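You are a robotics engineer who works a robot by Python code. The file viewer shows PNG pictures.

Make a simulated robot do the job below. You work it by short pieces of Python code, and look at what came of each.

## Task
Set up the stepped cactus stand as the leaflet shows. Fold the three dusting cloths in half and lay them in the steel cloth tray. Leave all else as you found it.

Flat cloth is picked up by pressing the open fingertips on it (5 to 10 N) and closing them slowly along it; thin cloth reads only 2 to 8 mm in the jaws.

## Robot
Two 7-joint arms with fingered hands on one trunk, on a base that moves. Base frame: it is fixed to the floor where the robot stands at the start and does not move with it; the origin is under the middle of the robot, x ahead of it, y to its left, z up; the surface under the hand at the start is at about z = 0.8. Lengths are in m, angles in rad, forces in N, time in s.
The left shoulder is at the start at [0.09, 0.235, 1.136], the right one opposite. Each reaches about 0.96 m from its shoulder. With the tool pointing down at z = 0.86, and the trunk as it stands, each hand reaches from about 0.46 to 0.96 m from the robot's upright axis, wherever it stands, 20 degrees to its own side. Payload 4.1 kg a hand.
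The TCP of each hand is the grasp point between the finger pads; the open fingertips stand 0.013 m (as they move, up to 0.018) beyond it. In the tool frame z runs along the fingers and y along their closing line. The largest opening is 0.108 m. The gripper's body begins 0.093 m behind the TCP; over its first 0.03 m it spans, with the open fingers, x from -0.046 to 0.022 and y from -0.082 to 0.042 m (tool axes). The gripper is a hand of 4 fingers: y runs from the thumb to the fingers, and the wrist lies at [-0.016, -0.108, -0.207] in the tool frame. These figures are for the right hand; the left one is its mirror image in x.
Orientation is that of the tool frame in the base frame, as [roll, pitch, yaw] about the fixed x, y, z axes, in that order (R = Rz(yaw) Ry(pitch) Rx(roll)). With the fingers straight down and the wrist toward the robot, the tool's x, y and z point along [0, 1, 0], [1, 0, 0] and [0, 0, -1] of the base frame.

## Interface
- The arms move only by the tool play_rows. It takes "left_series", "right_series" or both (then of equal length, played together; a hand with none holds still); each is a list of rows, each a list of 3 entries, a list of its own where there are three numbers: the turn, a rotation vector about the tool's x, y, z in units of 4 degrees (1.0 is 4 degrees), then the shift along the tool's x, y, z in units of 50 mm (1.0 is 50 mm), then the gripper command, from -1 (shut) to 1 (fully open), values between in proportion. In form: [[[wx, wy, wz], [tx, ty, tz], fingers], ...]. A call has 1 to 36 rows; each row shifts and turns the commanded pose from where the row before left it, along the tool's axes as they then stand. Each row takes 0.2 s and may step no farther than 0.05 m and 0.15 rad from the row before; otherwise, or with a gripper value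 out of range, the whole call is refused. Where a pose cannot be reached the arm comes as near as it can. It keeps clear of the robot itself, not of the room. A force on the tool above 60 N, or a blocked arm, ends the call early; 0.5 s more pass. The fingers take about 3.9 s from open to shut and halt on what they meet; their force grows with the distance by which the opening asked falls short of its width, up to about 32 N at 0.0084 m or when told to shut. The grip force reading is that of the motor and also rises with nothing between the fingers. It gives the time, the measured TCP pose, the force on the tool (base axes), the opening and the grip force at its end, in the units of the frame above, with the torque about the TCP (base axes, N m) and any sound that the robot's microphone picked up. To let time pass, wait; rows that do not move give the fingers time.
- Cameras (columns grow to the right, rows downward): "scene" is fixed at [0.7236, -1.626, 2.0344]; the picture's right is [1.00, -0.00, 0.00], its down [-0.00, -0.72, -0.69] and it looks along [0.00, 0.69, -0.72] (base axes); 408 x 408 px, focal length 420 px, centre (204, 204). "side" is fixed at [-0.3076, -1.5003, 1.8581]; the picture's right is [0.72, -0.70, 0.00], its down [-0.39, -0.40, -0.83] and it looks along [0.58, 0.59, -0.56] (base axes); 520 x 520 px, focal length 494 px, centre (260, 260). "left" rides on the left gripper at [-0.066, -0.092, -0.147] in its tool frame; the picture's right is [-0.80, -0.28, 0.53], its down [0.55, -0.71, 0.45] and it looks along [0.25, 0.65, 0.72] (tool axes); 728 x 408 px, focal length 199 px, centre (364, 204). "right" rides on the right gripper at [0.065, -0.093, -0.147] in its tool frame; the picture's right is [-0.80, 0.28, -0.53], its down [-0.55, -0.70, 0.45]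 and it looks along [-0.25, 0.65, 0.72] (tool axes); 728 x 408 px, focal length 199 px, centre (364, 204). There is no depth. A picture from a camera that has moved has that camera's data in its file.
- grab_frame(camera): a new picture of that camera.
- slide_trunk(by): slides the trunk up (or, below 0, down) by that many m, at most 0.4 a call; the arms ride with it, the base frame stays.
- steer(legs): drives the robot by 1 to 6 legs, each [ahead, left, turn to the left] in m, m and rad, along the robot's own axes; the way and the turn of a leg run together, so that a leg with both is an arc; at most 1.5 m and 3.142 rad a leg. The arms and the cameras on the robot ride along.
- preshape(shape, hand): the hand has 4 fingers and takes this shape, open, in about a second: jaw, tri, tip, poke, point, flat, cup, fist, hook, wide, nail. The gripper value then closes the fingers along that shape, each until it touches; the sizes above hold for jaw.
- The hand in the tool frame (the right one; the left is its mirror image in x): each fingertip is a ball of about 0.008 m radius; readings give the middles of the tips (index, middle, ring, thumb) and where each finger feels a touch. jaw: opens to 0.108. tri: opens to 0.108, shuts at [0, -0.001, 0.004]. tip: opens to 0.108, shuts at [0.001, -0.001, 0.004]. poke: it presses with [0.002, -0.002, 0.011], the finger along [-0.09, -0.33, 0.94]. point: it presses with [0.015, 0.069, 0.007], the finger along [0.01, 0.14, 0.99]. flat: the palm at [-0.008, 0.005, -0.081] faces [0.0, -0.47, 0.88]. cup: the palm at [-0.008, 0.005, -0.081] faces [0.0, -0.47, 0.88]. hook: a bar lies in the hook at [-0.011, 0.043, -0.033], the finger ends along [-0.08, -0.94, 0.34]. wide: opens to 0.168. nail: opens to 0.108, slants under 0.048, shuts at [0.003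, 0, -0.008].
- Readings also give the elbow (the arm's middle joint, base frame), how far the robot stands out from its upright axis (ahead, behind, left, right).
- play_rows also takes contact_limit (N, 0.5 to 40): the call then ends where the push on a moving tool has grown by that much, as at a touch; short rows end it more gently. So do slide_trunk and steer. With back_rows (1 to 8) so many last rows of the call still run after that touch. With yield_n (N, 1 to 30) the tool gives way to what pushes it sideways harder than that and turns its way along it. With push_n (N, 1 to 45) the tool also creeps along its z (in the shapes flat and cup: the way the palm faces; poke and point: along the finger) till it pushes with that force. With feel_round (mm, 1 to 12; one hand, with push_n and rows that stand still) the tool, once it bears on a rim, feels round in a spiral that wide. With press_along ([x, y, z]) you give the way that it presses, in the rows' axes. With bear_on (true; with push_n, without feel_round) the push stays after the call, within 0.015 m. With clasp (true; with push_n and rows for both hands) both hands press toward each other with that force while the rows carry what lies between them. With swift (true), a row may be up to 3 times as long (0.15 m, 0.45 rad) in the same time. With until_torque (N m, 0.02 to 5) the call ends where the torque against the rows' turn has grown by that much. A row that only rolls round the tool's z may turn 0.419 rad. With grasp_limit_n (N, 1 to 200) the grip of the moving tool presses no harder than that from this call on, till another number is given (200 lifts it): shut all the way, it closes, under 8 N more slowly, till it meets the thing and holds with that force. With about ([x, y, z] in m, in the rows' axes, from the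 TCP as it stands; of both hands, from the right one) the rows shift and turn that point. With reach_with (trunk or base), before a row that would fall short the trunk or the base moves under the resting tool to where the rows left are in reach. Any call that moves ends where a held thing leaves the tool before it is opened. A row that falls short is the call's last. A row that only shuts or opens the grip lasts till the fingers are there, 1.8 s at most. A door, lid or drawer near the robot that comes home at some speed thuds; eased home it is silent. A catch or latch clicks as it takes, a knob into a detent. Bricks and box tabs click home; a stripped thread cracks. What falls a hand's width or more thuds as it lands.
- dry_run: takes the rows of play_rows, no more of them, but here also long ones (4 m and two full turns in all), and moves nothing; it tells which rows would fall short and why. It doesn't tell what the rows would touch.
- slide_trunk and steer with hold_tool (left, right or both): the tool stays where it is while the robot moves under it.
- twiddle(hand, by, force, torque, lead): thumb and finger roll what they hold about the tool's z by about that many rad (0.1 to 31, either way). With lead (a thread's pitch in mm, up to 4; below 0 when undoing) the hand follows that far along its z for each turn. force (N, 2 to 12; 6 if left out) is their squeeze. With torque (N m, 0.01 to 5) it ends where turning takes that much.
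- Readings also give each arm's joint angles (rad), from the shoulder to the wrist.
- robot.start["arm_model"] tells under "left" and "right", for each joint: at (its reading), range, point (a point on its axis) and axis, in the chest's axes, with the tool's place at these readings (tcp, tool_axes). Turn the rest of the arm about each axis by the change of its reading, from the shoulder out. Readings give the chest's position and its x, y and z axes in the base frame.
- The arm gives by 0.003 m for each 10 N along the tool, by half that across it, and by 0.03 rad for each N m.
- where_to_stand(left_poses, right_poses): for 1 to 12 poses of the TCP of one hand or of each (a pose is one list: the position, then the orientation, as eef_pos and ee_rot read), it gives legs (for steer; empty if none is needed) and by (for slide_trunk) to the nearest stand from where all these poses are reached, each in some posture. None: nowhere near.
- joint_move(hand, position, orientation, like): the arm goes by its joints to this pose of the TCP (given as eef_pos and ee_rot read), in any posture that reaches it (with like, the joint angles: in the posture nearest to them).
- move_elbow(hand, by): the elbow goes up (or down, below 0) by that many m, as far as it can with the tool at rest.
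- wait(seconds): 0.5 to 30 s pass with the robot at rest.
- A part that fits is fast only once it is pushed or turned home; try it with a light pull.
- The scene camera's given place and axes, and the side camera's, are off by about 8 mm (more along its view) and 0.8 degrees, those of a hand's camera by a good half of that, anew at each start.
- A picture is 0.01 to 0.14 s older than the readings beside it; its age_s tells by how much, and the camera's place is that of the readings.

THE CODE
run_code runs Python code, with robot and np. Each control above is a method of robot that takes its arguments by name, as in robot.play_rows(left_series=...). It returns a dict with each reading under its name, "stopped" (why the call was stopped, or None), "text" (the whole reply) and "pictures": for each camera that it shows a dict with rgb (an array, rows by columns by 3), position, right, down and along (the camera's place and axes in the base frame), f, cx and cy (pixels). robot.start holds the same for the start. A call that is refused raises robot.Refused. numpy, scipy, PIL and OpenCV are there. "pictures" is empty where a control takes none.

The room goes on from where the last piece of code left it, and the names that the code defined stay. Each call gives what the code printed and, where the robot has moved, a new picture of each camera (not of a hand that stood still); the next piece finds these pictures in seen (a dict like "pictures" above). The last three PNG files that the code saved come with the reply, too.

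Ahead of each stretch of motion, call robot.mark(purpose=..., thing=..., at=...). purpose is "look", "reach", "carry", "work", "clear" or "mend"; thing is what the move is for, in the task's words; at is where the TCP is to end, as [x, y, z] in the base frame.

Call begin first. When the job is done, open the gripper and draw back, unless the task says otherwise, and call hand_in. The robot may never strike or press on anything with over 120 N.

Request:
begin()

```text
The code runs in /workdir/runs/start0.
time_s: 0.0
left_eef_pos: [0.6572, 0.1519, 0.9951]
left_ee_rot: [-3.14, -0.002, 1.572]
left_ft_force: [0.0, 0.0, 0.0]
left_ft_torque: [0.0, 0.0, 0.0]
left_gripper_width: 0.1076
left_grasp_force: 0.0
left_shape: jaw
left_fingertips: [[-0.0096, 0.0613, 0.0039], [0.0101, 0.0614, 0.0049], [0.0276, 0.0628, -0.0003], [0.0073, -0.0602, 0.0014]]
left_joint angles: [1.169, 0.908, -0.895, 2.089, 0.911, -1.646, 1.269]
left_elbow: [0.4, 0.457, 1.09]
right_eef_pos: [0.5633, -0.3248, 1.0038]
right_ee_rot: [-3.14, 0.0, 1.571]
right_ft_force: [0.0, 0.0, 0.0]
right_ft_torque: [0.0, 0.0, 0.0]
right_gripper_width: 0.1078
right_grasp_force: 0.2
right_shape: jaw
right_fingertips: [[0.0089, 0.0609, 0.0036], [-0.0104, 0.0617, 0.0036], [-0.0285, 0.0626, 0.0003], [-0.006, -0.0609, 0.002]]
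right_joint angles: [0.78, 1.332, -0.335, 1.998, -1.936, 1.497, -2.424]
right_elbow: [0.251, -0.583, 1.106]
trunk travel left (down, up): [-0.63, 0.31]
robot x, y, heading: [0.002, -0.0009, -0.0]
stands out: [0.74, 0.29, 0.53, 0.66]
chest position: [0.0045, -0.0009, 1.1235]
chest axes: [[1.0, 0.0, -0.004], [0.0, 1.0, 0.0008], [0.004, -0.0008, 1.0]]
at 0 s; pictures: scene, right, left, side
```

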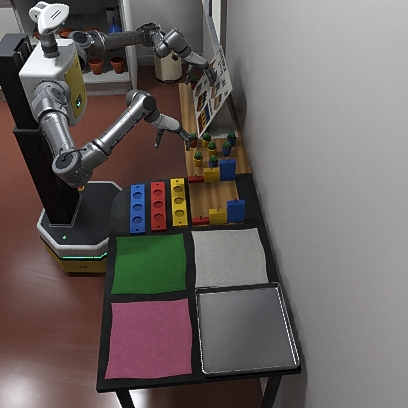

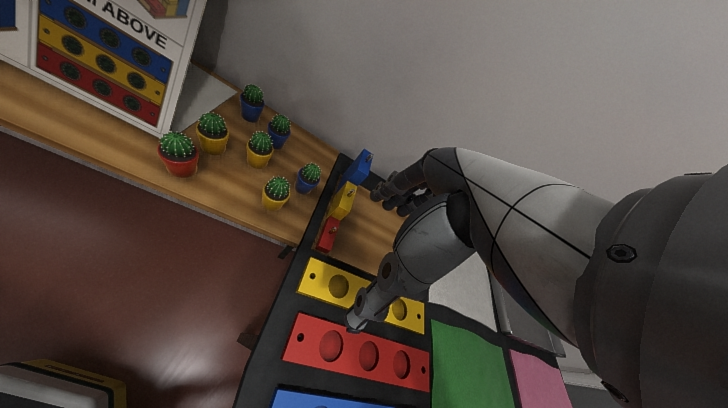

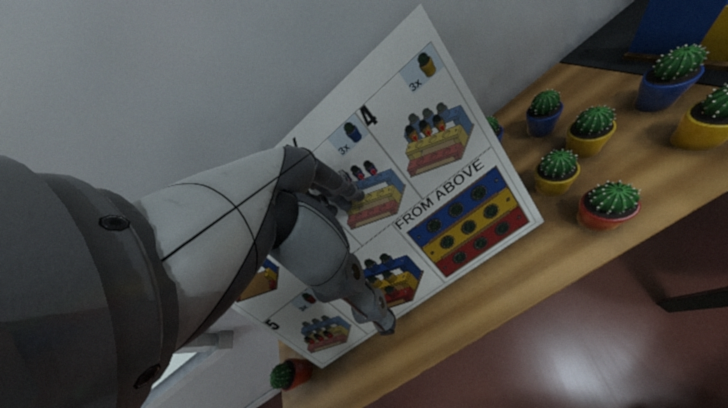

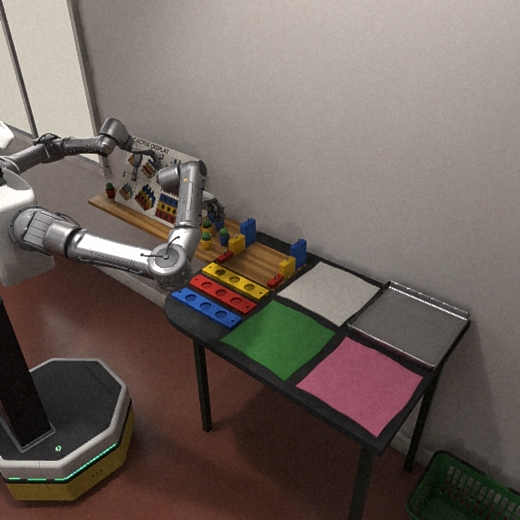

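```python
import numpy as np, cv2, os, json
from PIL import Image
print(robot.start.keys())
print(robot.start['pictures'].keys())
for k,p in robot.start['pictures'].items():
    print(k, {kk:(vv if kk!='rgb' else vv.shape) for kk,vv in p.items()})
print(robot.start['arm_model'])
def up(p, box=None, s=3, name='a.png', gamma=1.0):
    im=p['rgb'] if isinstance(p,dict) else p
    if box is not None:
        im=im[box[1]:box[3], box[0]:box[2]]
    im=cv2.resize(np.ascontiguousarray(im),None,fx=s,fy=s,interpolation=cv2.INTER_CUBIC)
    if gamma!=1.0:
        im=(255*(im/255.)**gamma).astype(np.uint8)
    Image.fromarray(im).save(name)
P0=robot.start['pictures']
up(P0['left'],(220,0,560,408),3,'a.png',0.7)
up(P0['scene'],(90,30,310,400),4,'b.png',0.8)
up(P0['side'],(80,110,330,340),5,'c.png',0.8)
```

```text
dict_keys(['stopped', 'text', 'time_s', 'left_eef_pos', 'left_ee_rot', 'left_ft_force', 'left_ft_torque', 'left_gripper_width', 'left_grasp_force', 'left_shape', 'left_fingertips', 'left_joint angles', 'left_elbow', 'right_eef_pos', 'right_ee_rot', 'right_ft_force', 'right_ft_torque', 'right_gripper_width', 'right_grasp_force', 'right_shape', 'right_fingertips', 'right_joint angles', 'right_elbow', 'trunk travel left (down, up)', 'robot x, y, heading', 'stands out', 'chest position', 'chest axes', 'pictures', 'arm_model'])
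dict_keys(['scene', 'right', 'left', 'side'])
scene {'position': array([ 0.7236, -1.626 ,  2.0344]), 'right': array([ 1.    , -0.0048,  0.    ]), 'down': array([-0.0035, -0.722 , -0.6918]), 'along': array([ 0.0033,  0.6918, -0.722 ]), 'f': 420.0, 'cx': 204.0, 'cy': 204.0, 'age_s': 0.037, 'rgb': (408, 408, 3)}
right {'position': array([ 0.4699, -0.2591,  1.1522]), 'right': array([ 0.2851, -0.7981,  0.5308]), 'down': array([-0.7059, -0.5494, -0.447 ]), 'along': array([ 0.6484, -0.2474, -0.72  ]), 'f': 198.8, 'cx': 364.0, 'cy': 204.0, 'age_s': 0.029, 'rgb': (408, 728, 3)}
left {'position': array([0.5642, 0.0862, 1.1422]), 'right': array([-0.2827, -0.7972, -0.5333]), 'down': array([-0.7087,  0.5483, -0.444 ]), 'along': array([ 0.6464,  0.2524, -0.72  ]), 'f': 198.8, 'cx': 364.0, 'cy': 204.0, 'age_s': 0.03, 'rgb': (408, 728, 3)}
side {'position': array([-0.3076, -1.5003,  1.8581]), 'right': array([ 0.7177, -0.6964,  0.    ]), 'down': array([-0.3919, -0.4039, -0.8266]), 'along': array([ 0.5756,  0.5933, -0.5628]), 'f': 494.2, 'cx': 260.0, 'cy': 260.0, 'age_s': 0.02, 'rgb': (520, 520, 3)}
{'left': {'at': [1.16955, 0.90705, -0.89605, 2.08933, 0.91124, -1.64515, 1.26938], 'range': [[-1.15192, 2.96706], [-0.40143, 2.56563], [-2.56563, 2.56563], [0.03491, 2.51327], [-2.86234, 2.86234], [-2.00713, 2.00713], [-3.00197, 3.00197]], 'point': [[0.0655, 0.1665, 0.0004], [0.0854, 0.2362, 0.0131], [0.1724, 0.3097, -0.0024], [0.3958, 0.4581, -0.0325], [0.447, 0.3636, -0.008], [0.5397, 0.1693, 0.0832], [0.573, 0.1694, 0.0395]], 'axis': [[0.0012, -0.9556, -0.2948], [0.387, -0.2714, 0.8812], [-0.7567, -0.6396, 0.1354], [0.0269, -0.2374, -0.971], [-0.1924, 0.952, -0.2381], [-0.7587, -0.2982, -0.5792], [-0.6064, -0.0017, 0.7952]], 'slides': [False, False, False, False, False, False, False], 'tcp':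 [0.6491, 0.1535, -0.1231], 'tool_axes': [[-0.0021, 1.0, 0.0006], [1.0, 0.0021, 0.0057], [0.0057, 0.0006, -1.0]]}, 'right': {'at': [0.77964, 1.33221, -0.33545, 1.9984, -1.93487, 1.49802, -2.42444], 'range': [[-1.15192, 2.96706], [-0.40143, 2.56563], [-2.56563, 2.56563], [0.03491, 2.51327], [-2.86234, 2.86234], [-2.00713, 2.00713], [-3.00197, 3.00197]], 'point': [[0.0655, -0.1648, 0.0007], [0.0807, -0.2365, 0.0068], [0.1222, -0.3431, -0.0038], [0.2464, -0.5824, -0.0162], [0.3358, -0.5358, 0.0284], [0.4455, -0.3394, 0.0918], [0.4789, -0.3394, 0.0481]], 'axis': [[-0.0012, -0.9551, 0.2963], [-0.7085, -0.2083, -0.6743], [0.361, -0.9279, -0.0927], [-0.3394, -0.2233, 0.9137], [0.6407, 0.6564, 0.3984], [-0.5227, 0.7529, -0.3999], [0.6075, -0.0001, -0.7943]], 'slides': [False, False, False, False, False, False, False], 'tcp': [0.5552, -0.3232, -0.1144], 'tool_axes': [[-0.0008, 1.0, -0.0008], [1.0, 0.0008, 0.0071], [0.0071, -0.0008, -1.0]]}}
at 0 s; pictures: a.png, b.png, c.png
```

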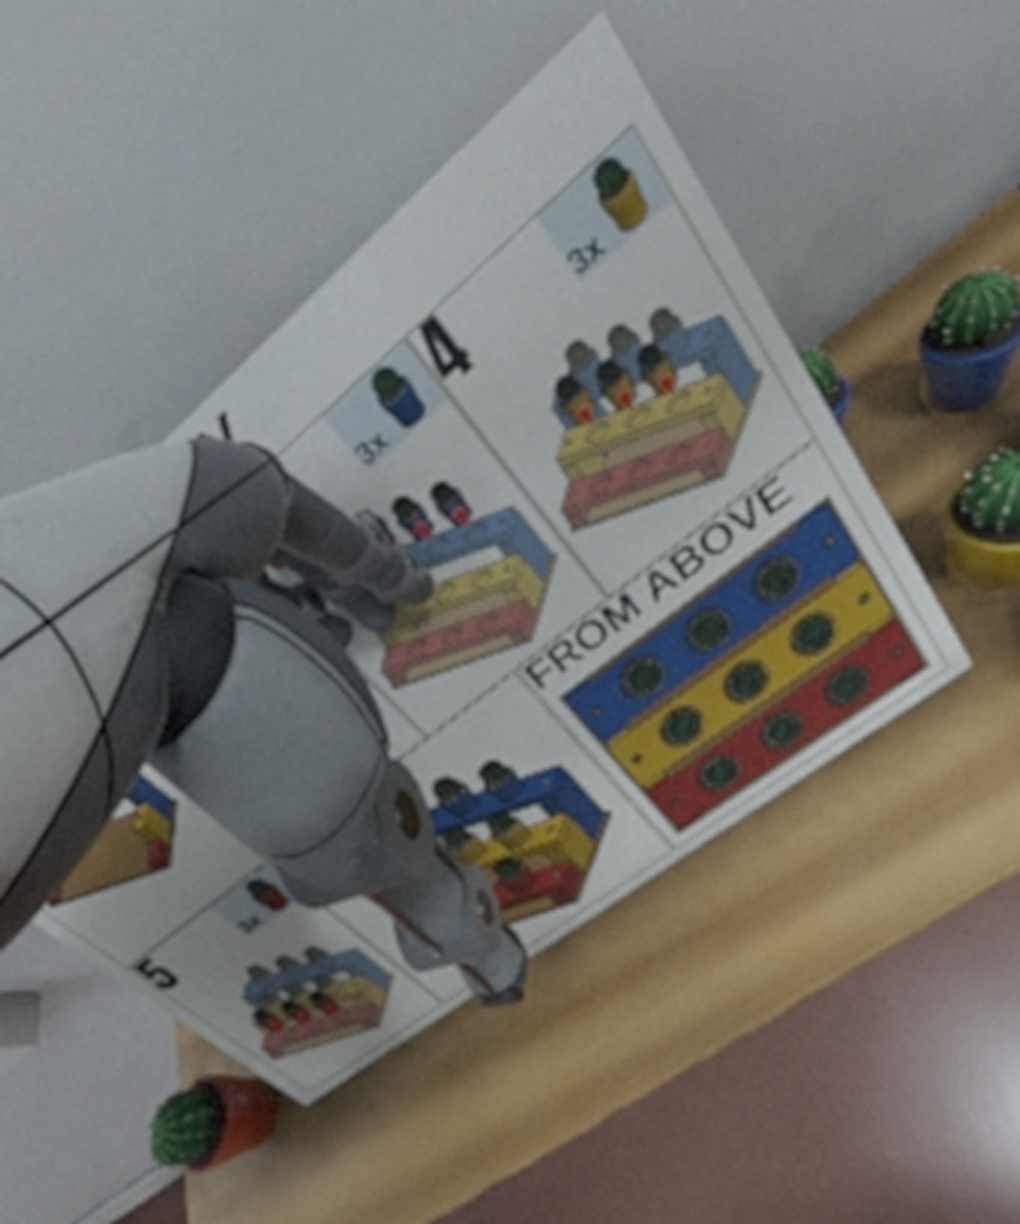

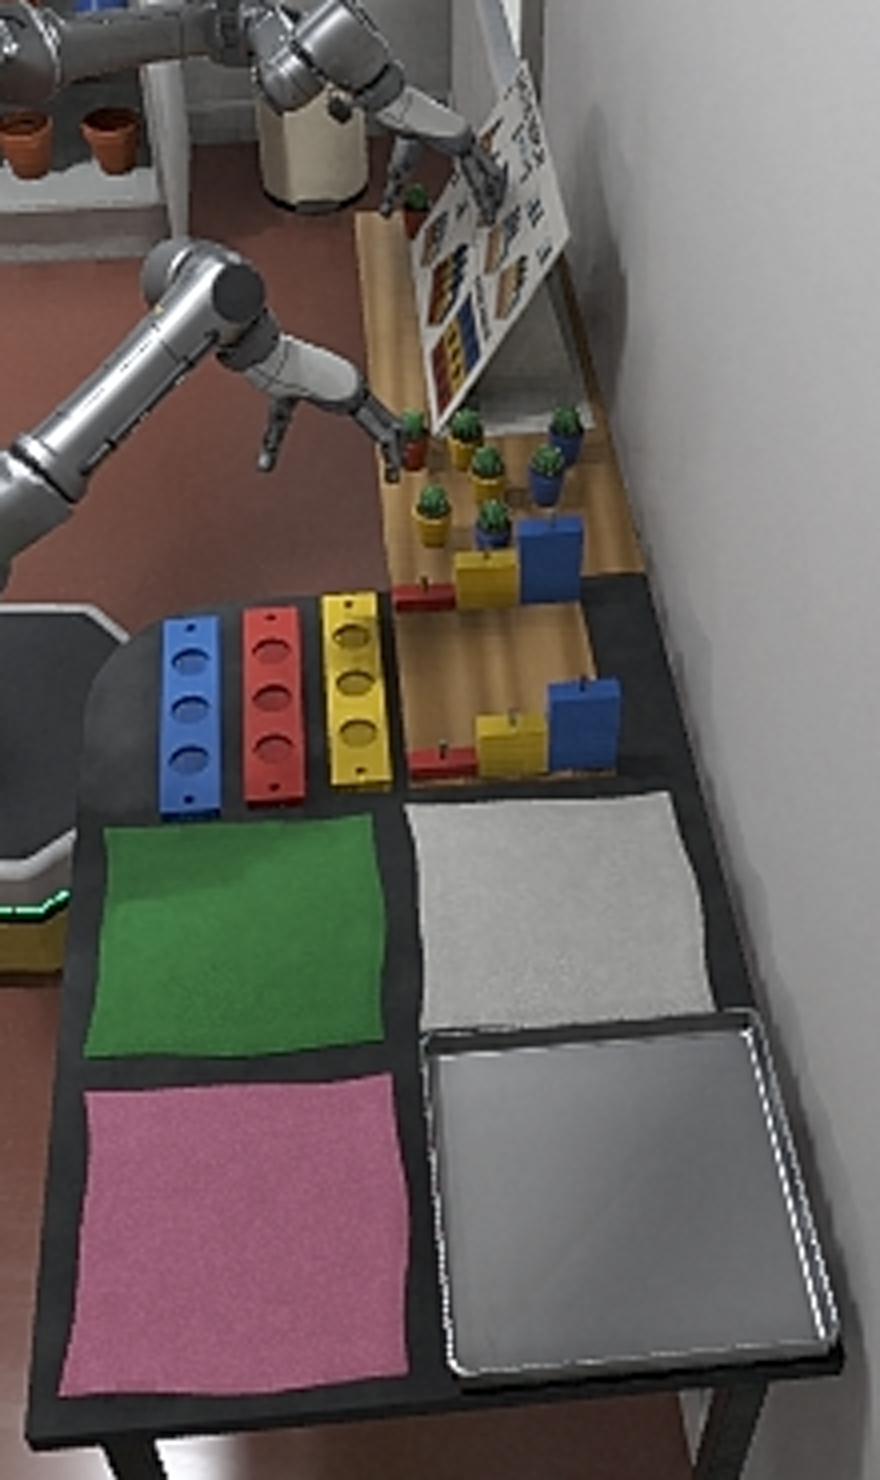

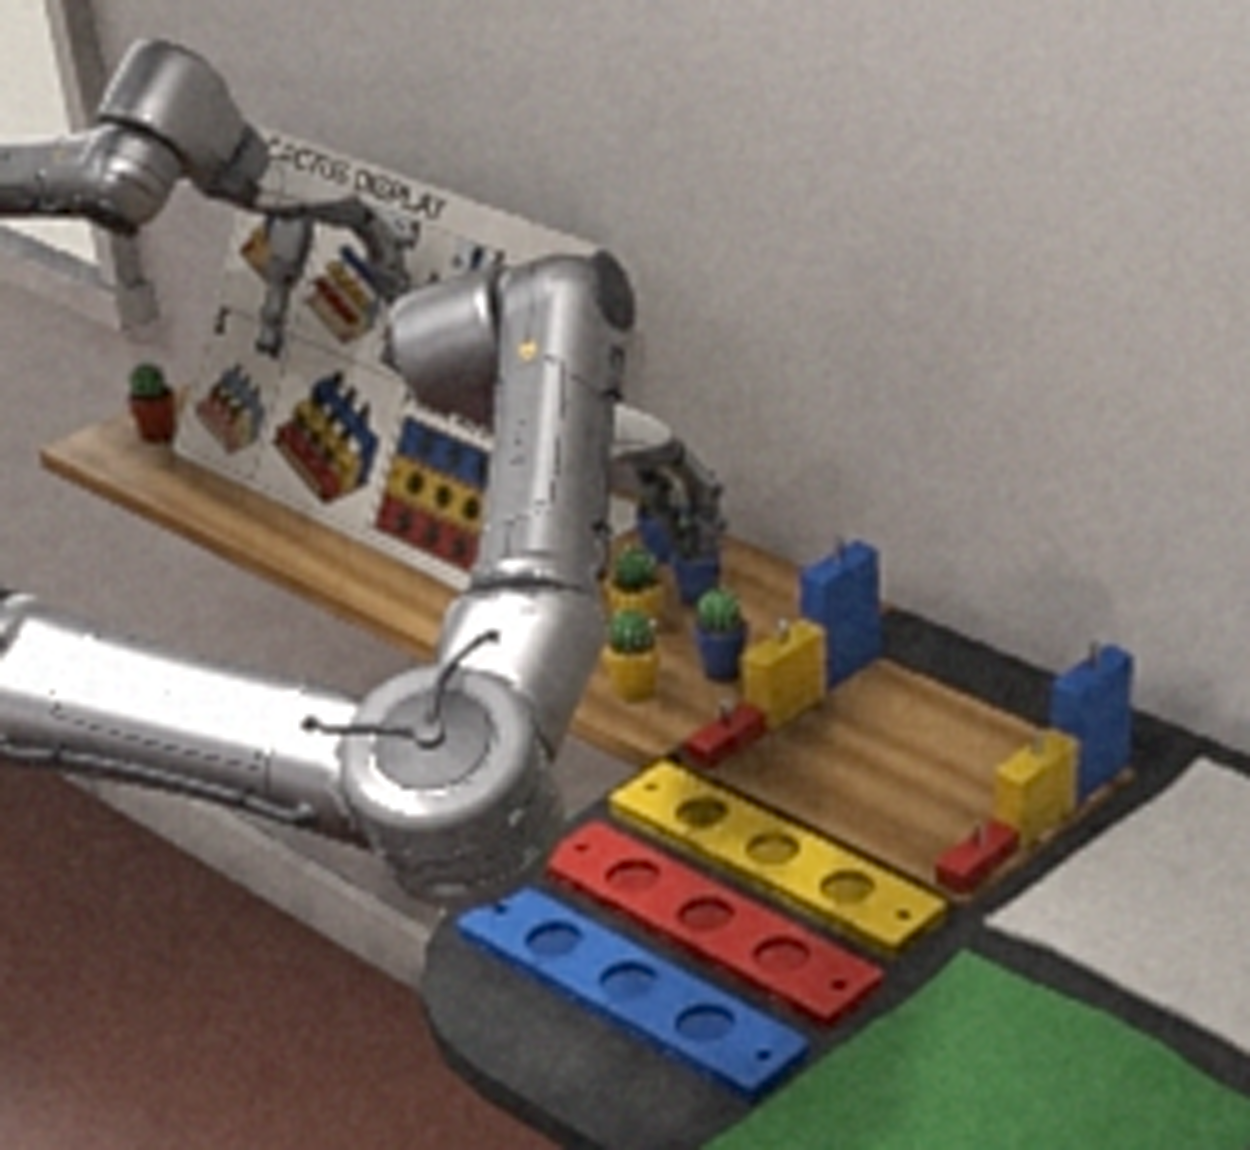

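```python
def grab(cam,n=1):
    ps=[robot.grab_frame(camera=cam)['pictures'][cam] for i in range(n)]
    p=dict(ps[-1]); p['rgb']=np.mean([q['rgb'].astype(float) for q in ps],0).round().astype(np.uint8)
    if n>1: p['diff']=np.abs(ps[0]['rgb'].astype(float)-ps[1]['rgb']).mean()
    return p
S0={c:grab(c,6) for c in ['scene','side','left','right']}
print({c:S0[c]['diff'] for c in S0})
up(S0['scene'],(0,0,300,200),5,'a.png',0.7)
up(S0['right'],(0,0,460,408),3,'b.png',0.7)
up(S0['side'],(0,0,520,520),2.5,'c.png',0.8)
```

```text
{'scene': np.float64(0.9703018870947072), 'side': np.float64(2.7518947238658775), 'left': np.float64(1.9886193259355025), 'right': np.float64(2.616684173669468)}
at 0 s; pictures: a.png, b.png, c.png
```

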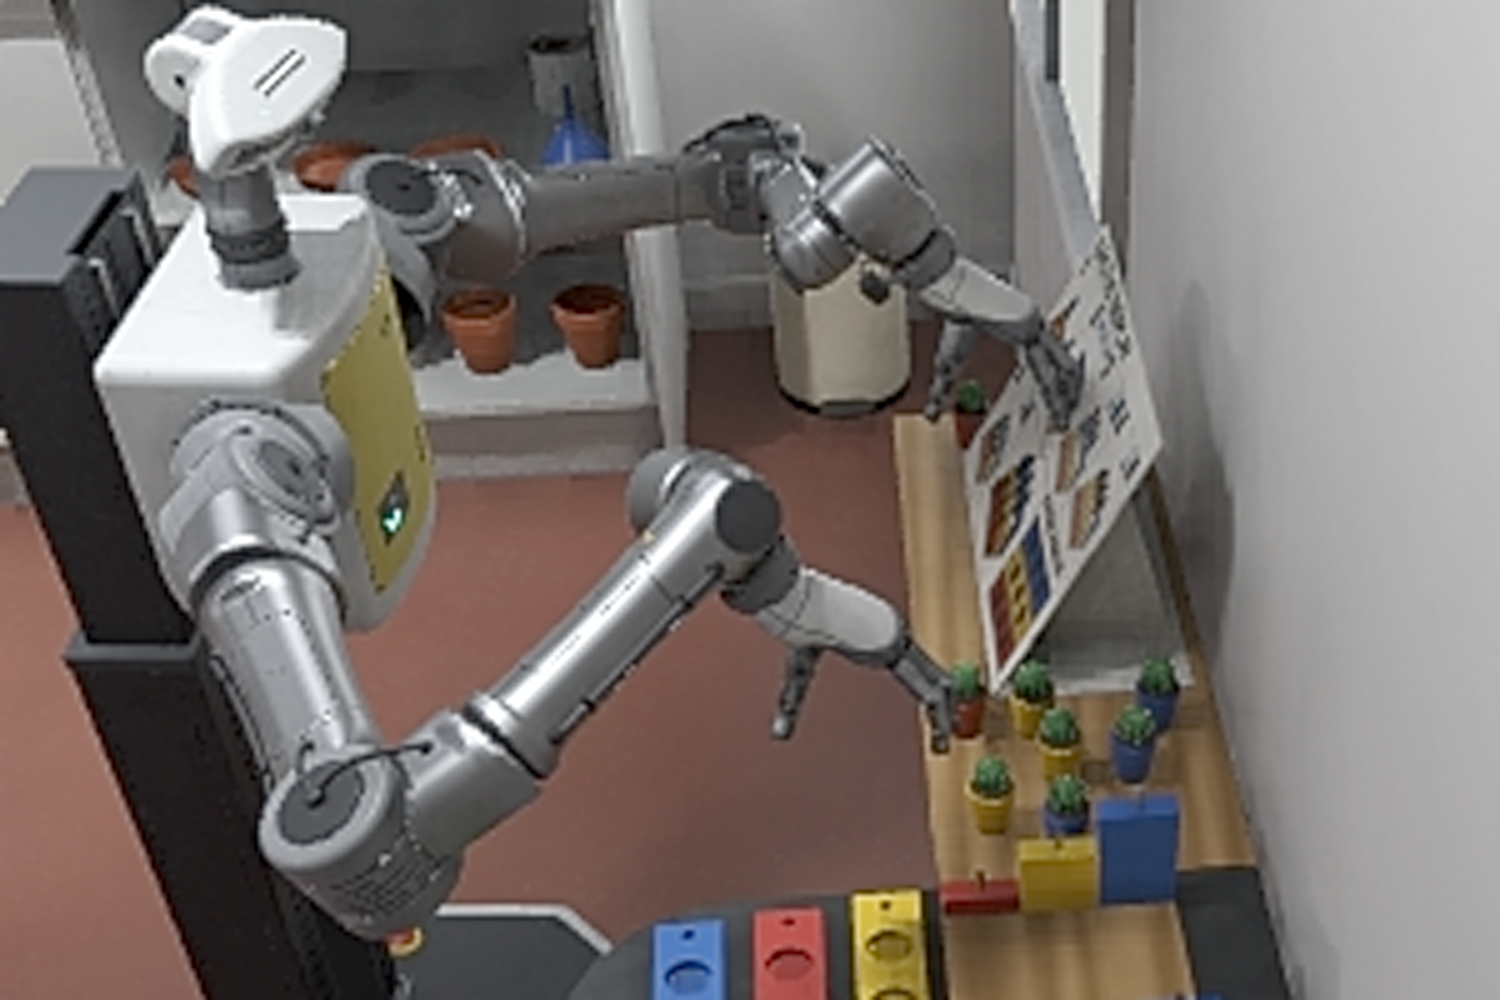

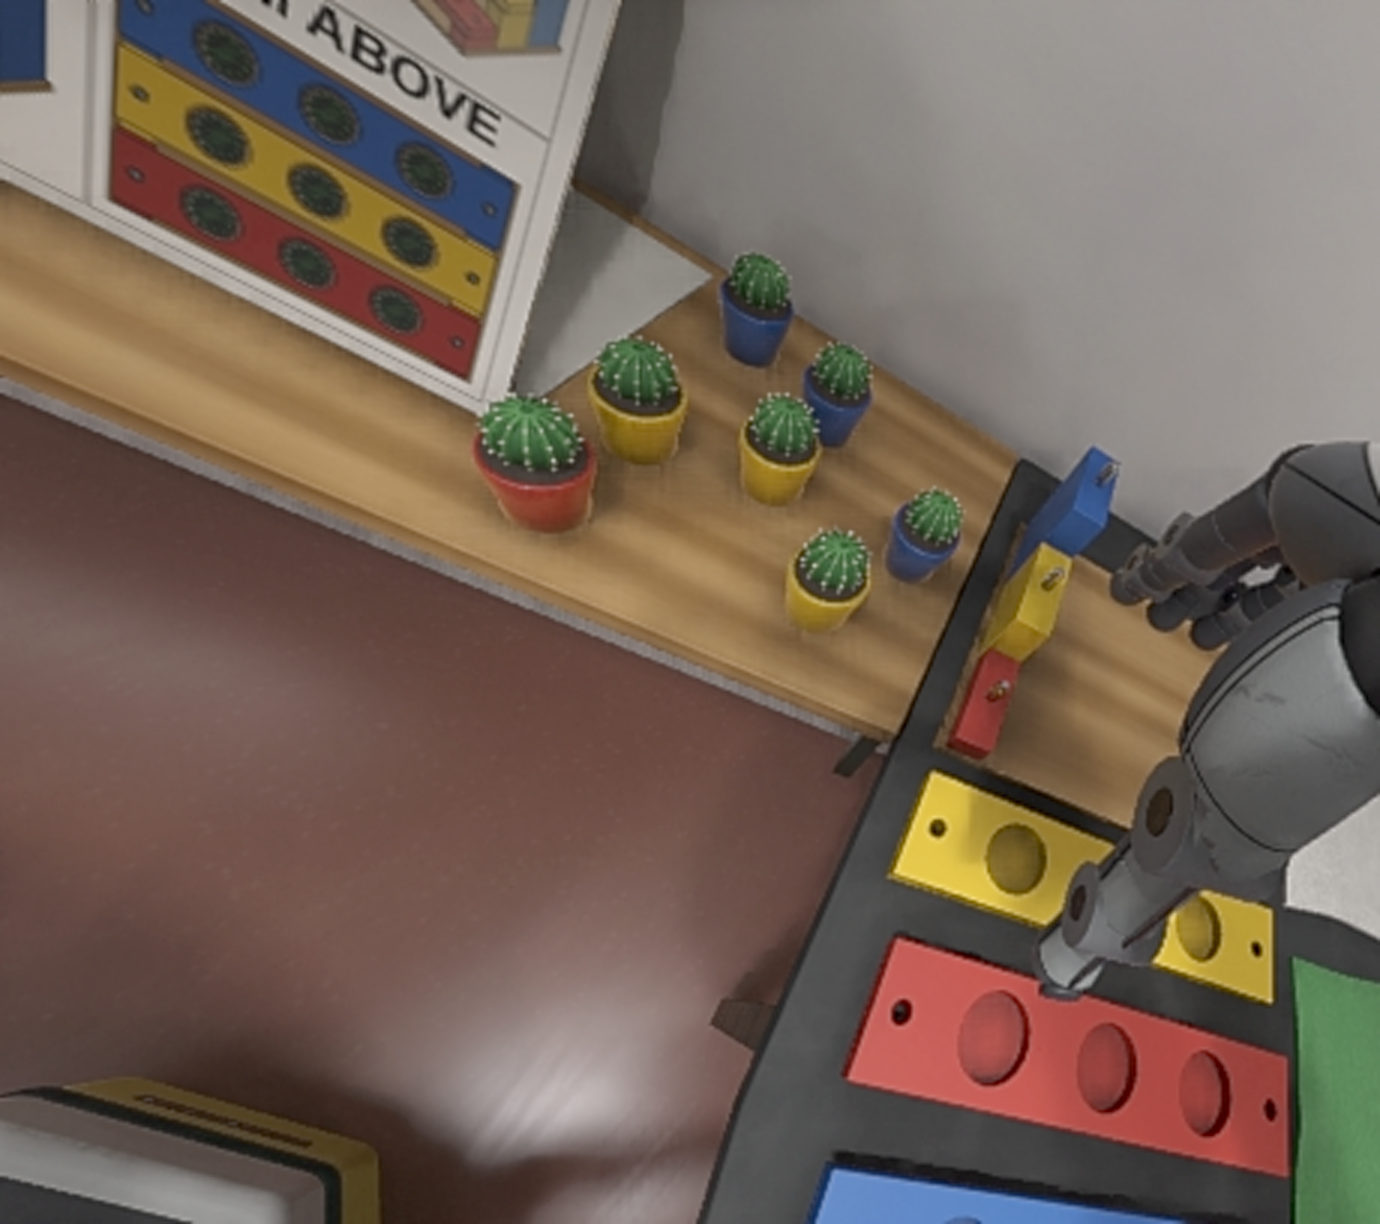

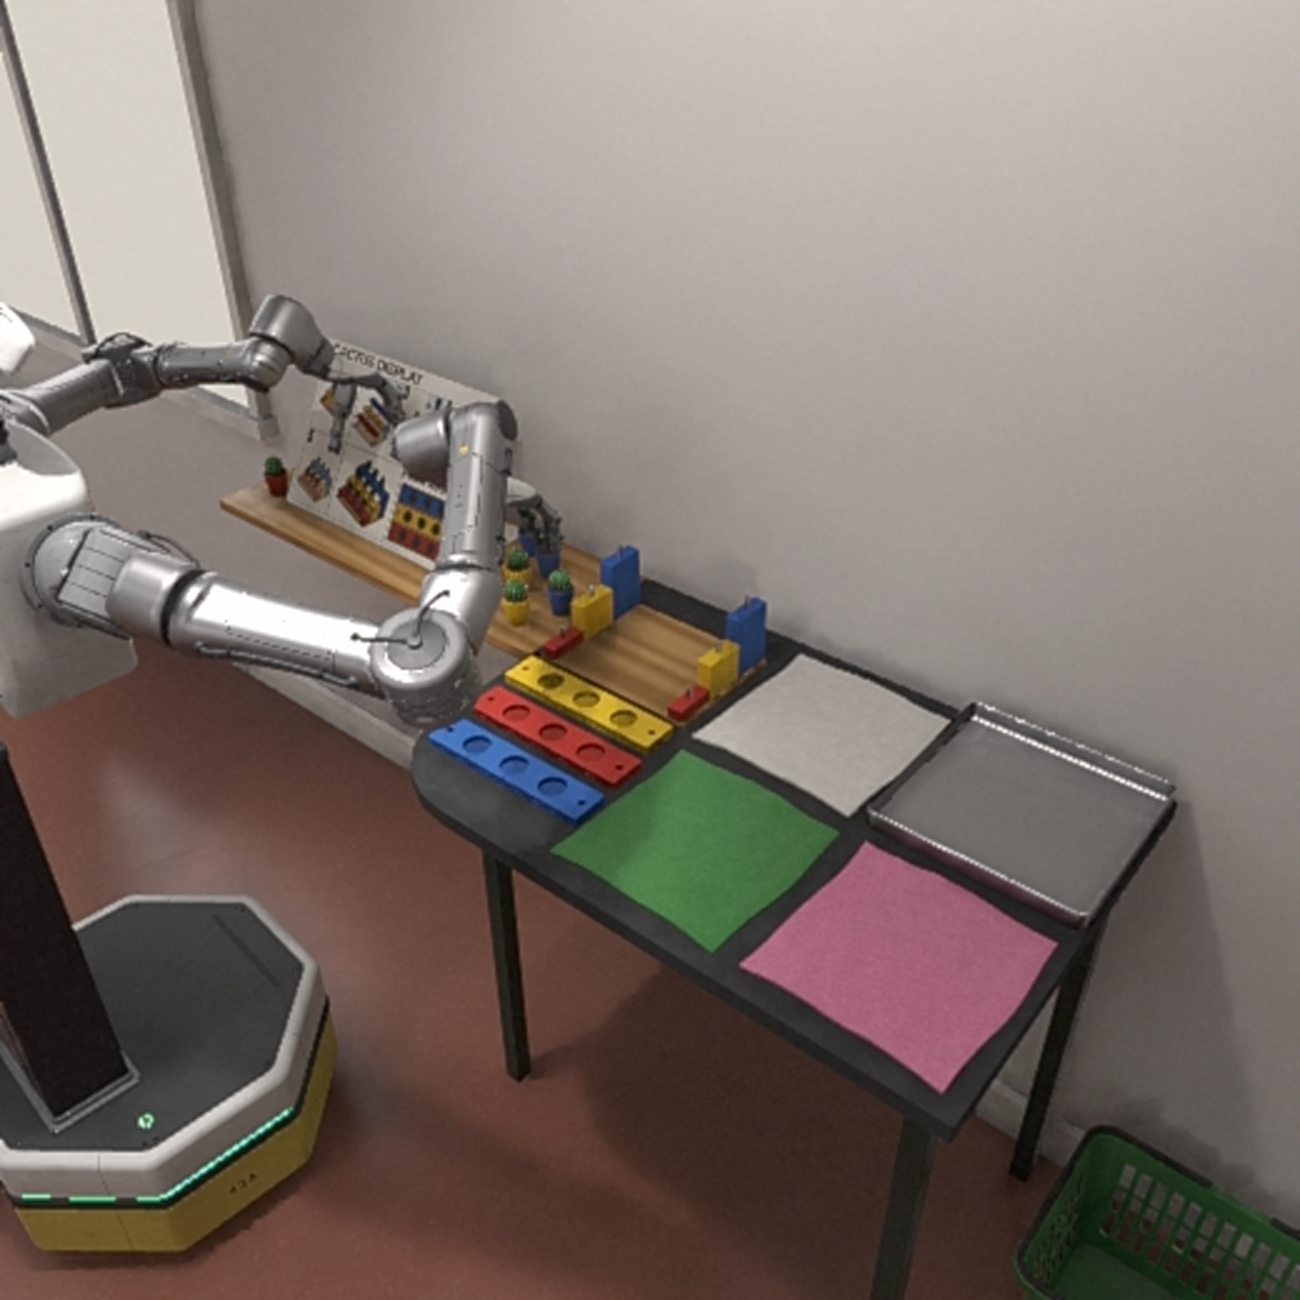

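```python
from scipy.spatial.transform import Rotation as Rot
from scipy.optimize import least_squares
np.set_printoptions(precision=4,suppress=True,linewidth=150)
def ray(p,u,v):
    d=np.array(p['along'])+(u-p['cx'])/p['f']*np.array(p['right'])+(v-p['cy'])/p['f']*np.array(p['down'])
    return np.array(p['position'],float), d/np.linalg.norm(d)
def onz(p,u,v,z):
    o,d=ray(p,u,v); return o+d*(z-o[2])/d[2]
def proj(p,X):
    X=np.asarray(X,float)-p['position']
    z=X@p['along']
    return np.stack([p['cx']+p['f']*(X@p['right'])/z, p['cy']+p['f']*(X@p['down'])/z],-1)
def tri(obs):
    A=np.zeros((3,3));b=np.zeros(3)
    for p,u,v in obs:
        o,d=ray(p,u,v); M=np.eye(3)-np.outer(d,d); A+=M;b+=M@o
    X=np.linalg.solve(A,b)
    return X,[np.round(proj(p,X)-[u,v],1) for p,u,v in obs]
def crop(p,box,s,name,gamma=0.8,step=10,pts=None,lines=None):
    im=p['rgb'][box[1]:box[3],box[0]:box[2]]
    im=cv2.resize(np.ascontiguousarray(im),None,fx=s,fy=s,interpolation=cv2.INTER_CUBIC)
    im=(255*(im/255.)**gamma).astype(np.uint8)
    H,W=im.shape[:2]
    if step:
        for u in range((box[0]//step+1)*step,box[2],step):
            x=int((u-box[0])*s); cv2.line(im,(x,0),(x,8),(255,255,0),1); cv2.putText(im,str(u),(x-12,20),0,0.38,(0,255,255),1)
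        for v in range((box[1]//step+1)*step,box[3],step):
            y=int((v-box[1])*s); cv2.line(im,(0,y),(8,y),(255,255,0),1); cv2.putText(im,str(v),(10,y+4),0,0.38,(0,255,255),1)
    def T(q): return (int(round((q[0]-box[0])*s*16)-8),int(round((q[1]-box[1])*s*16)-8))
    if pts is not None:
        for q in np.reshape(pts,(-1,2)):
            cv2.circle(im,T(q),32,(255,0,255),-1,cv2.LINE_AA,4)
    if lines is not None:
        for L in lines:
            for a,b in zip(L[:-1],L[1:]): cv2.line(im,T(a),T(b),(0,255,255),1,cv2.LINE_AA,4)
    Image.fromarray(im).save(name)
crop(S0['scene'],(120,145,260,245),10,'a.png')
crop(S0['side'],(165,205,315,335),9,'b.png')
crop(S0['right'],(260,135,450,408),5,'c.png')
```

```text
at 0 s; pictures: a.png, b.png, c.png
```

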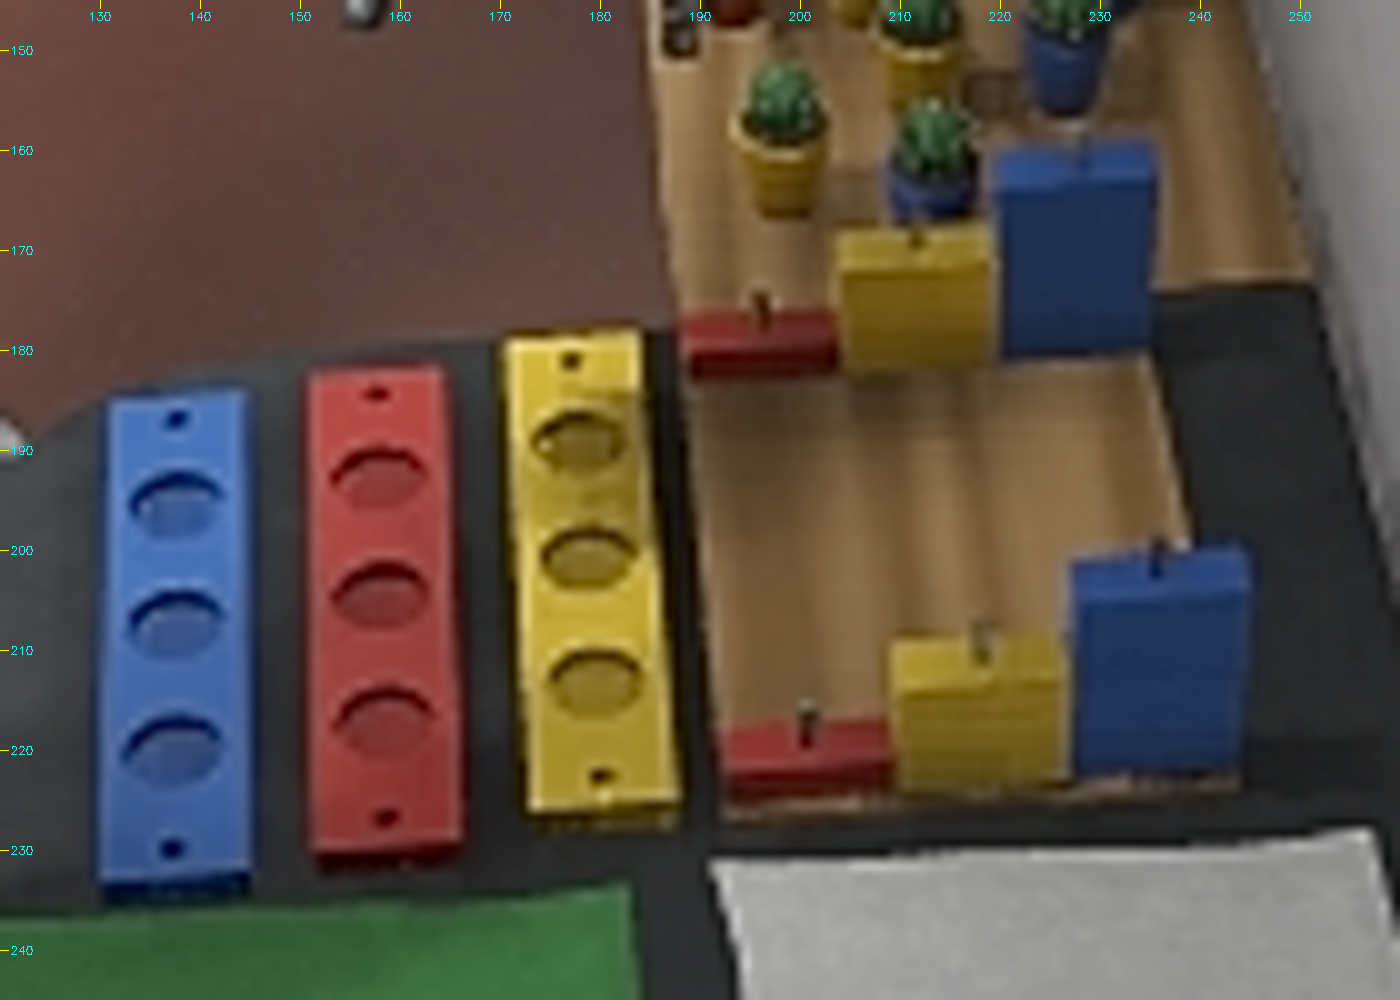

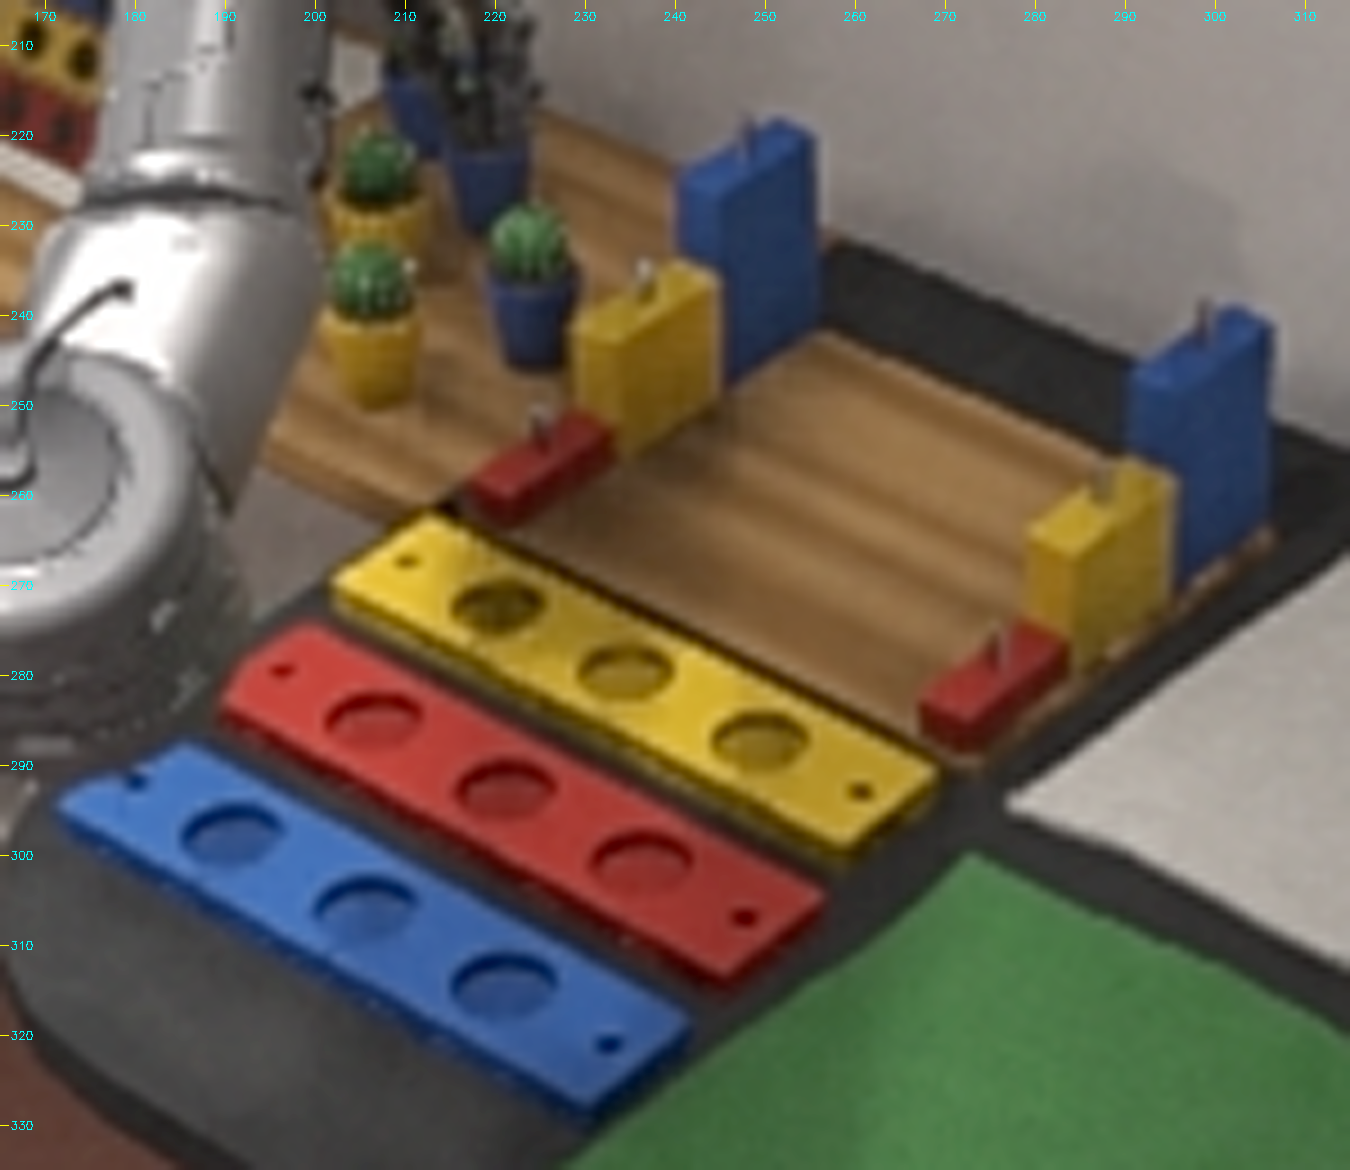

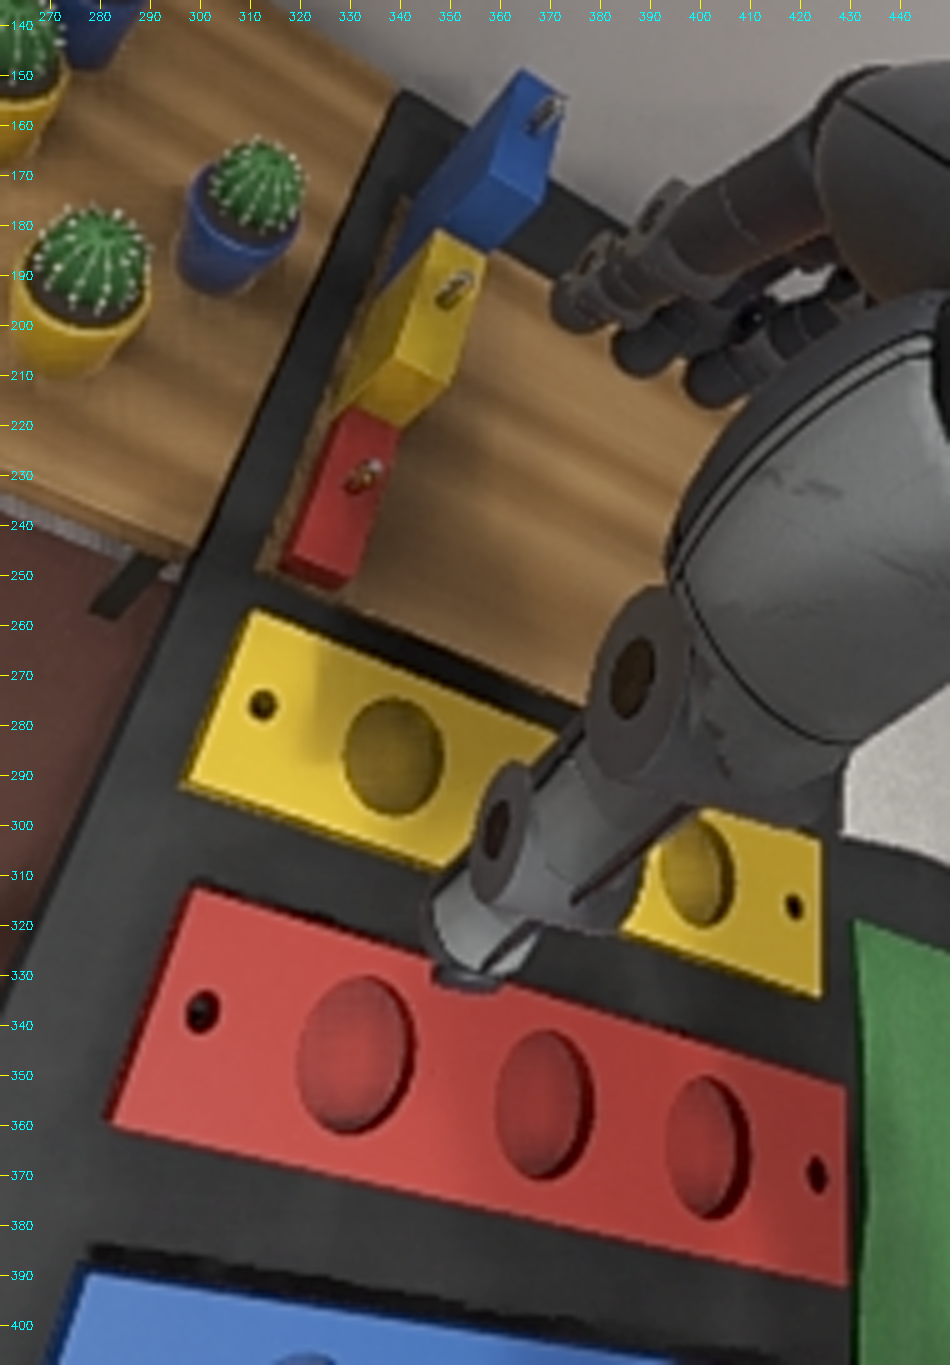

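```python
def sc(X,Y): return (120+X/10,145+Y/10)
def sd(X,Y): return (165+X/9,205+Y/9)
def rg(X,Y): return (260+X/5,135+Y/5)
F={
'Yh1':{'scene':sc(572,360),'side':sd(406,561),'right':rg(262,706)},
'Yh2':{'scene':sc(601,776),'side':sd(861,792),'right':rg(794,906)},
'Rh1':{'scene':sc(377,393),'side':sd(283,670),'right':rg(202,1012)},
'Rh2':{'scene':sc(386,818),'side':sd(744,917),'right':rg(817,1174)},
'Bh1':{'scene':sc(177,419),'side':sd(135,781)},
'Bh2':{'scene':sc(172,849),'side':sd(609,1044)},
'Rp1':{'scene':sc(762,324),'side':sd(542,441),'right':rg(354,485)},
'Yp1':{'scene':sc(916,245),'side':sd(646,294),'right':rg(443,300)},
'Bp1':{'scene':sc(1081,166),'side':sd(749,160),'right':rg(534,126)},
'Rp2':{'scene':sc(808,742),'side':sd(1000,667)},
'Yp2':{'scene':sc(982,660),'side':sd(1103,500)},
'Bp2':{'scene':sc(1158,574),'side':sd(1207,345)},
'Rr1':{'scene':sc(379,477),'side':sd(374,720),'right':rg(356,1056)},
'Rr2':{'scene':sc(382,595),'side':sd(506,789),'right':rg(544,1106)},
'Rr3':{'scene':sc(385,720),'side':sd(641,861),'right':rg(708,1148)},
'Yr1':{'scene':sc(580,441),'side':sd(498,606),'right':rg(393,757)},
'Yr2':{'scene':sc(588,559),'side':sd(626,672)},
'Yr3':{'scene':sc(595,683),'side':sd(760,740)},
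'tblc':{'scene':sc(1315,283),'side':sd(840,238),'right':rg(401,89)},
'greenc':{'scene':sc(630,882),'side':sd(970,852),'right':rg(855,920)},
'whitec':{'scene':sc(712,861),'side':sd(1005,802),'right':rg(842,835)},
}
for k,o in F.items():
    X,e=tri([(S0[c],*uv) for c,uv in o.items()]); print(k,X,[list(x) for x in e])
```

```text
Yh1 [ 0.5921 -0.328   0.8209] [[np.float64(-5.8), np.float64(-0.0)], [np.float64(3.0), np.float64(1.3)], [np.float64(0.5), np.float64(-13.0)]]
Yh2 [ 0.6166 -0.5623  0.8236] [[np.float64(-5.4), np.float64(-0.3)], [np.float64(2.3), np.float64(0.7)], [np.float64(-1.3), np.float64(-9.6)]]
Rh1 [ 0.5107 -0.3505  0.8246] [[np.float64(-6.1), np.float64(-0.2)], [np.float64(2.8), np.float64(0.3)], [np.float64(1.3), np.float64(-16.3)]]
Rh2 [ 0.5358 -0.583   0.8245] [[np.float64(-5.4), np.float64(-0.5)], [np.float64(2.1), np.float64(0.1)], [np.float64(-2.1), np.float64(-11.8)]]
Bh1 [ 0.4454 -0.3237  0.7876] [[np.float64(-0.1), np.float64(-0.8)], [np.float64(0.5), np.float64(0.9)]]
Bh2 [ 0.4706 -0.5732  0.7956] [[np.float64(-0.0), np.float64(-0.6)], [np.float64(0.3), np.float64(0.6)]]
Rp1 [ 0.6743 -0.3194  0.8329] [[np.float64(-5.4), np.float64(0.0)], [np.float64(3.2), np.float64(2.2)], [np.float64(-0.1), np.float64(-11.4)]]
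Yp1 [ 0.7425 -0.3104  0.8691] [[np.float64(-4.6), np.float64(0.0)], [np.float64(3.4), np.float64(2.6)], [np.float64(-0.6), np.float64(-10.0)]]
Bp1 [ 0.8125 -0.3034  0.9055] [[np.float64(-4.1), np.float64(0.1)], [np.float64(4.0), np.float64(2.0)], [np.float64(-1.8), np.float64(-8.1)]]
Rp2 [ 0.7162 -0.5307  0.8123] [[np.float64(-0.1), np.float64(-1.2)], [np.float64(0.7), np.float64(1.1)]]
Yp2 [ 0.7832 -0.5232  0.8542] [[np.float64(-0.1), np.float64(-1.8)], [np.float64(1.0), np.float64(1.6)]]
Bp2 [ 0.849  -0.5171  0.8953] [[np.float64(-0.1), np.float64(-1.8)], [np.float64(1.0), np.float64(1.6)]]
Rr1 [ 0.5157 -0.3994  0.8243] [[np.float64(-6.1), np.float64(-0.3)], [np.float64(2.6), np.float64(0.2)], [np.float64(0.4), np.float64(-15.6)]]
Rr2 [ 0.5231 -0.4666  0.8246] [[np.float64(-5.9), np.float64(-0.4)], [np.float64(2.2), np.float64(0.2)], [np.float64(-0.6), np.float64(-14.5)]]
Rr3 [ 0.5304 -0.5334  0.8246] [[np.float64(-5.7), np.float64(-0.4)], [np.float64(2.1), np.float64(0.2)], [np.float64(-1.5), np.float64(-13.1)]]
Yr1 [ 0.5975 -0.3777  0.822 ] [[np.float64(-5.9), np.float64(-0.1)], [np.float64(2.8), np.float64(1.2)], [np.float64(0.3), np.float64(-12.7)]]
Yr2 [ 0.625  -0.4111  0.7928] [[np.float64(-0.1), np.float64(-1.2)], [np.float64(0.7), np.float64(1.2)]]
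Yr3 [ 0.6306 -0.4835  0.7956] [[np.float64(-0.1), np.float64(-1.2)], [np.float64(0.7), np.float64(1.1)]]
tblc [ 0.9207 -0.2499  0.7933] [[np.float64(-4.2), np.float64(-0.1)], [np.float64(4.3), np.float64(2.9)], [np.float64(-1.3), np.float64(-7.8)]]
greenc [ 0.6288 -0.6069  0.8135] [[np.float64(-5.4), np.float64(-0.3)], [np.float64(2.1), np.float64(0.8)], [np.float64(-1.3), np.float64(-9.3)]]
whitec [ 0.6598 -0.5963  0.8132] [[np.float64(-5.3), np.float64(-0.3)], [np.float64(2.4), np.float64(1.0)], [np.float64(-1.2), np.float64(-8.5)]]
at 0 s; pictures: none, as the robot has not moved
```

```python
st0=robot.start
def RM(rpy): return Rot.from_euler('xyz',rpy).as_matrix()
def tips(st,h):
    R=RM(st[h+'_ee_rot']); return np.array(st[h+'_eef_pos'])+np.array(st[h+'_fingertips'])@R.T
TL,TR=tips(st0,'left'),tips(st0,'right')
TT=np.vstack([TL,TR])
crop(S0['scene'],(140,35,250,160),10,'a.png',pts=proj(S0['scene'],TT))
crop(S0['side'],(80,125,240,240),9,'b.png',pts=proj(S0['side'],TT))
crop(S0['left'],(260,0,728,408),3,'c.png',step=20,pts=proj(S0['left'],TL),gamma=0.6)
print(proj(S0['right'],TR), proj(S0['left'],TL))
```

```text
[[371.6264 195.3506]
 [385.0261 204.2674]
 [398.9072 210.9839]
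 [346.0416 317.094 ]] [[357.0204 193.7749]
 [343.9539 203.7568]
 [329.2839 209.1903]
 [379.9194 316.179 ]]
at 0 s; pictures: a.png, b.png, c.png
```

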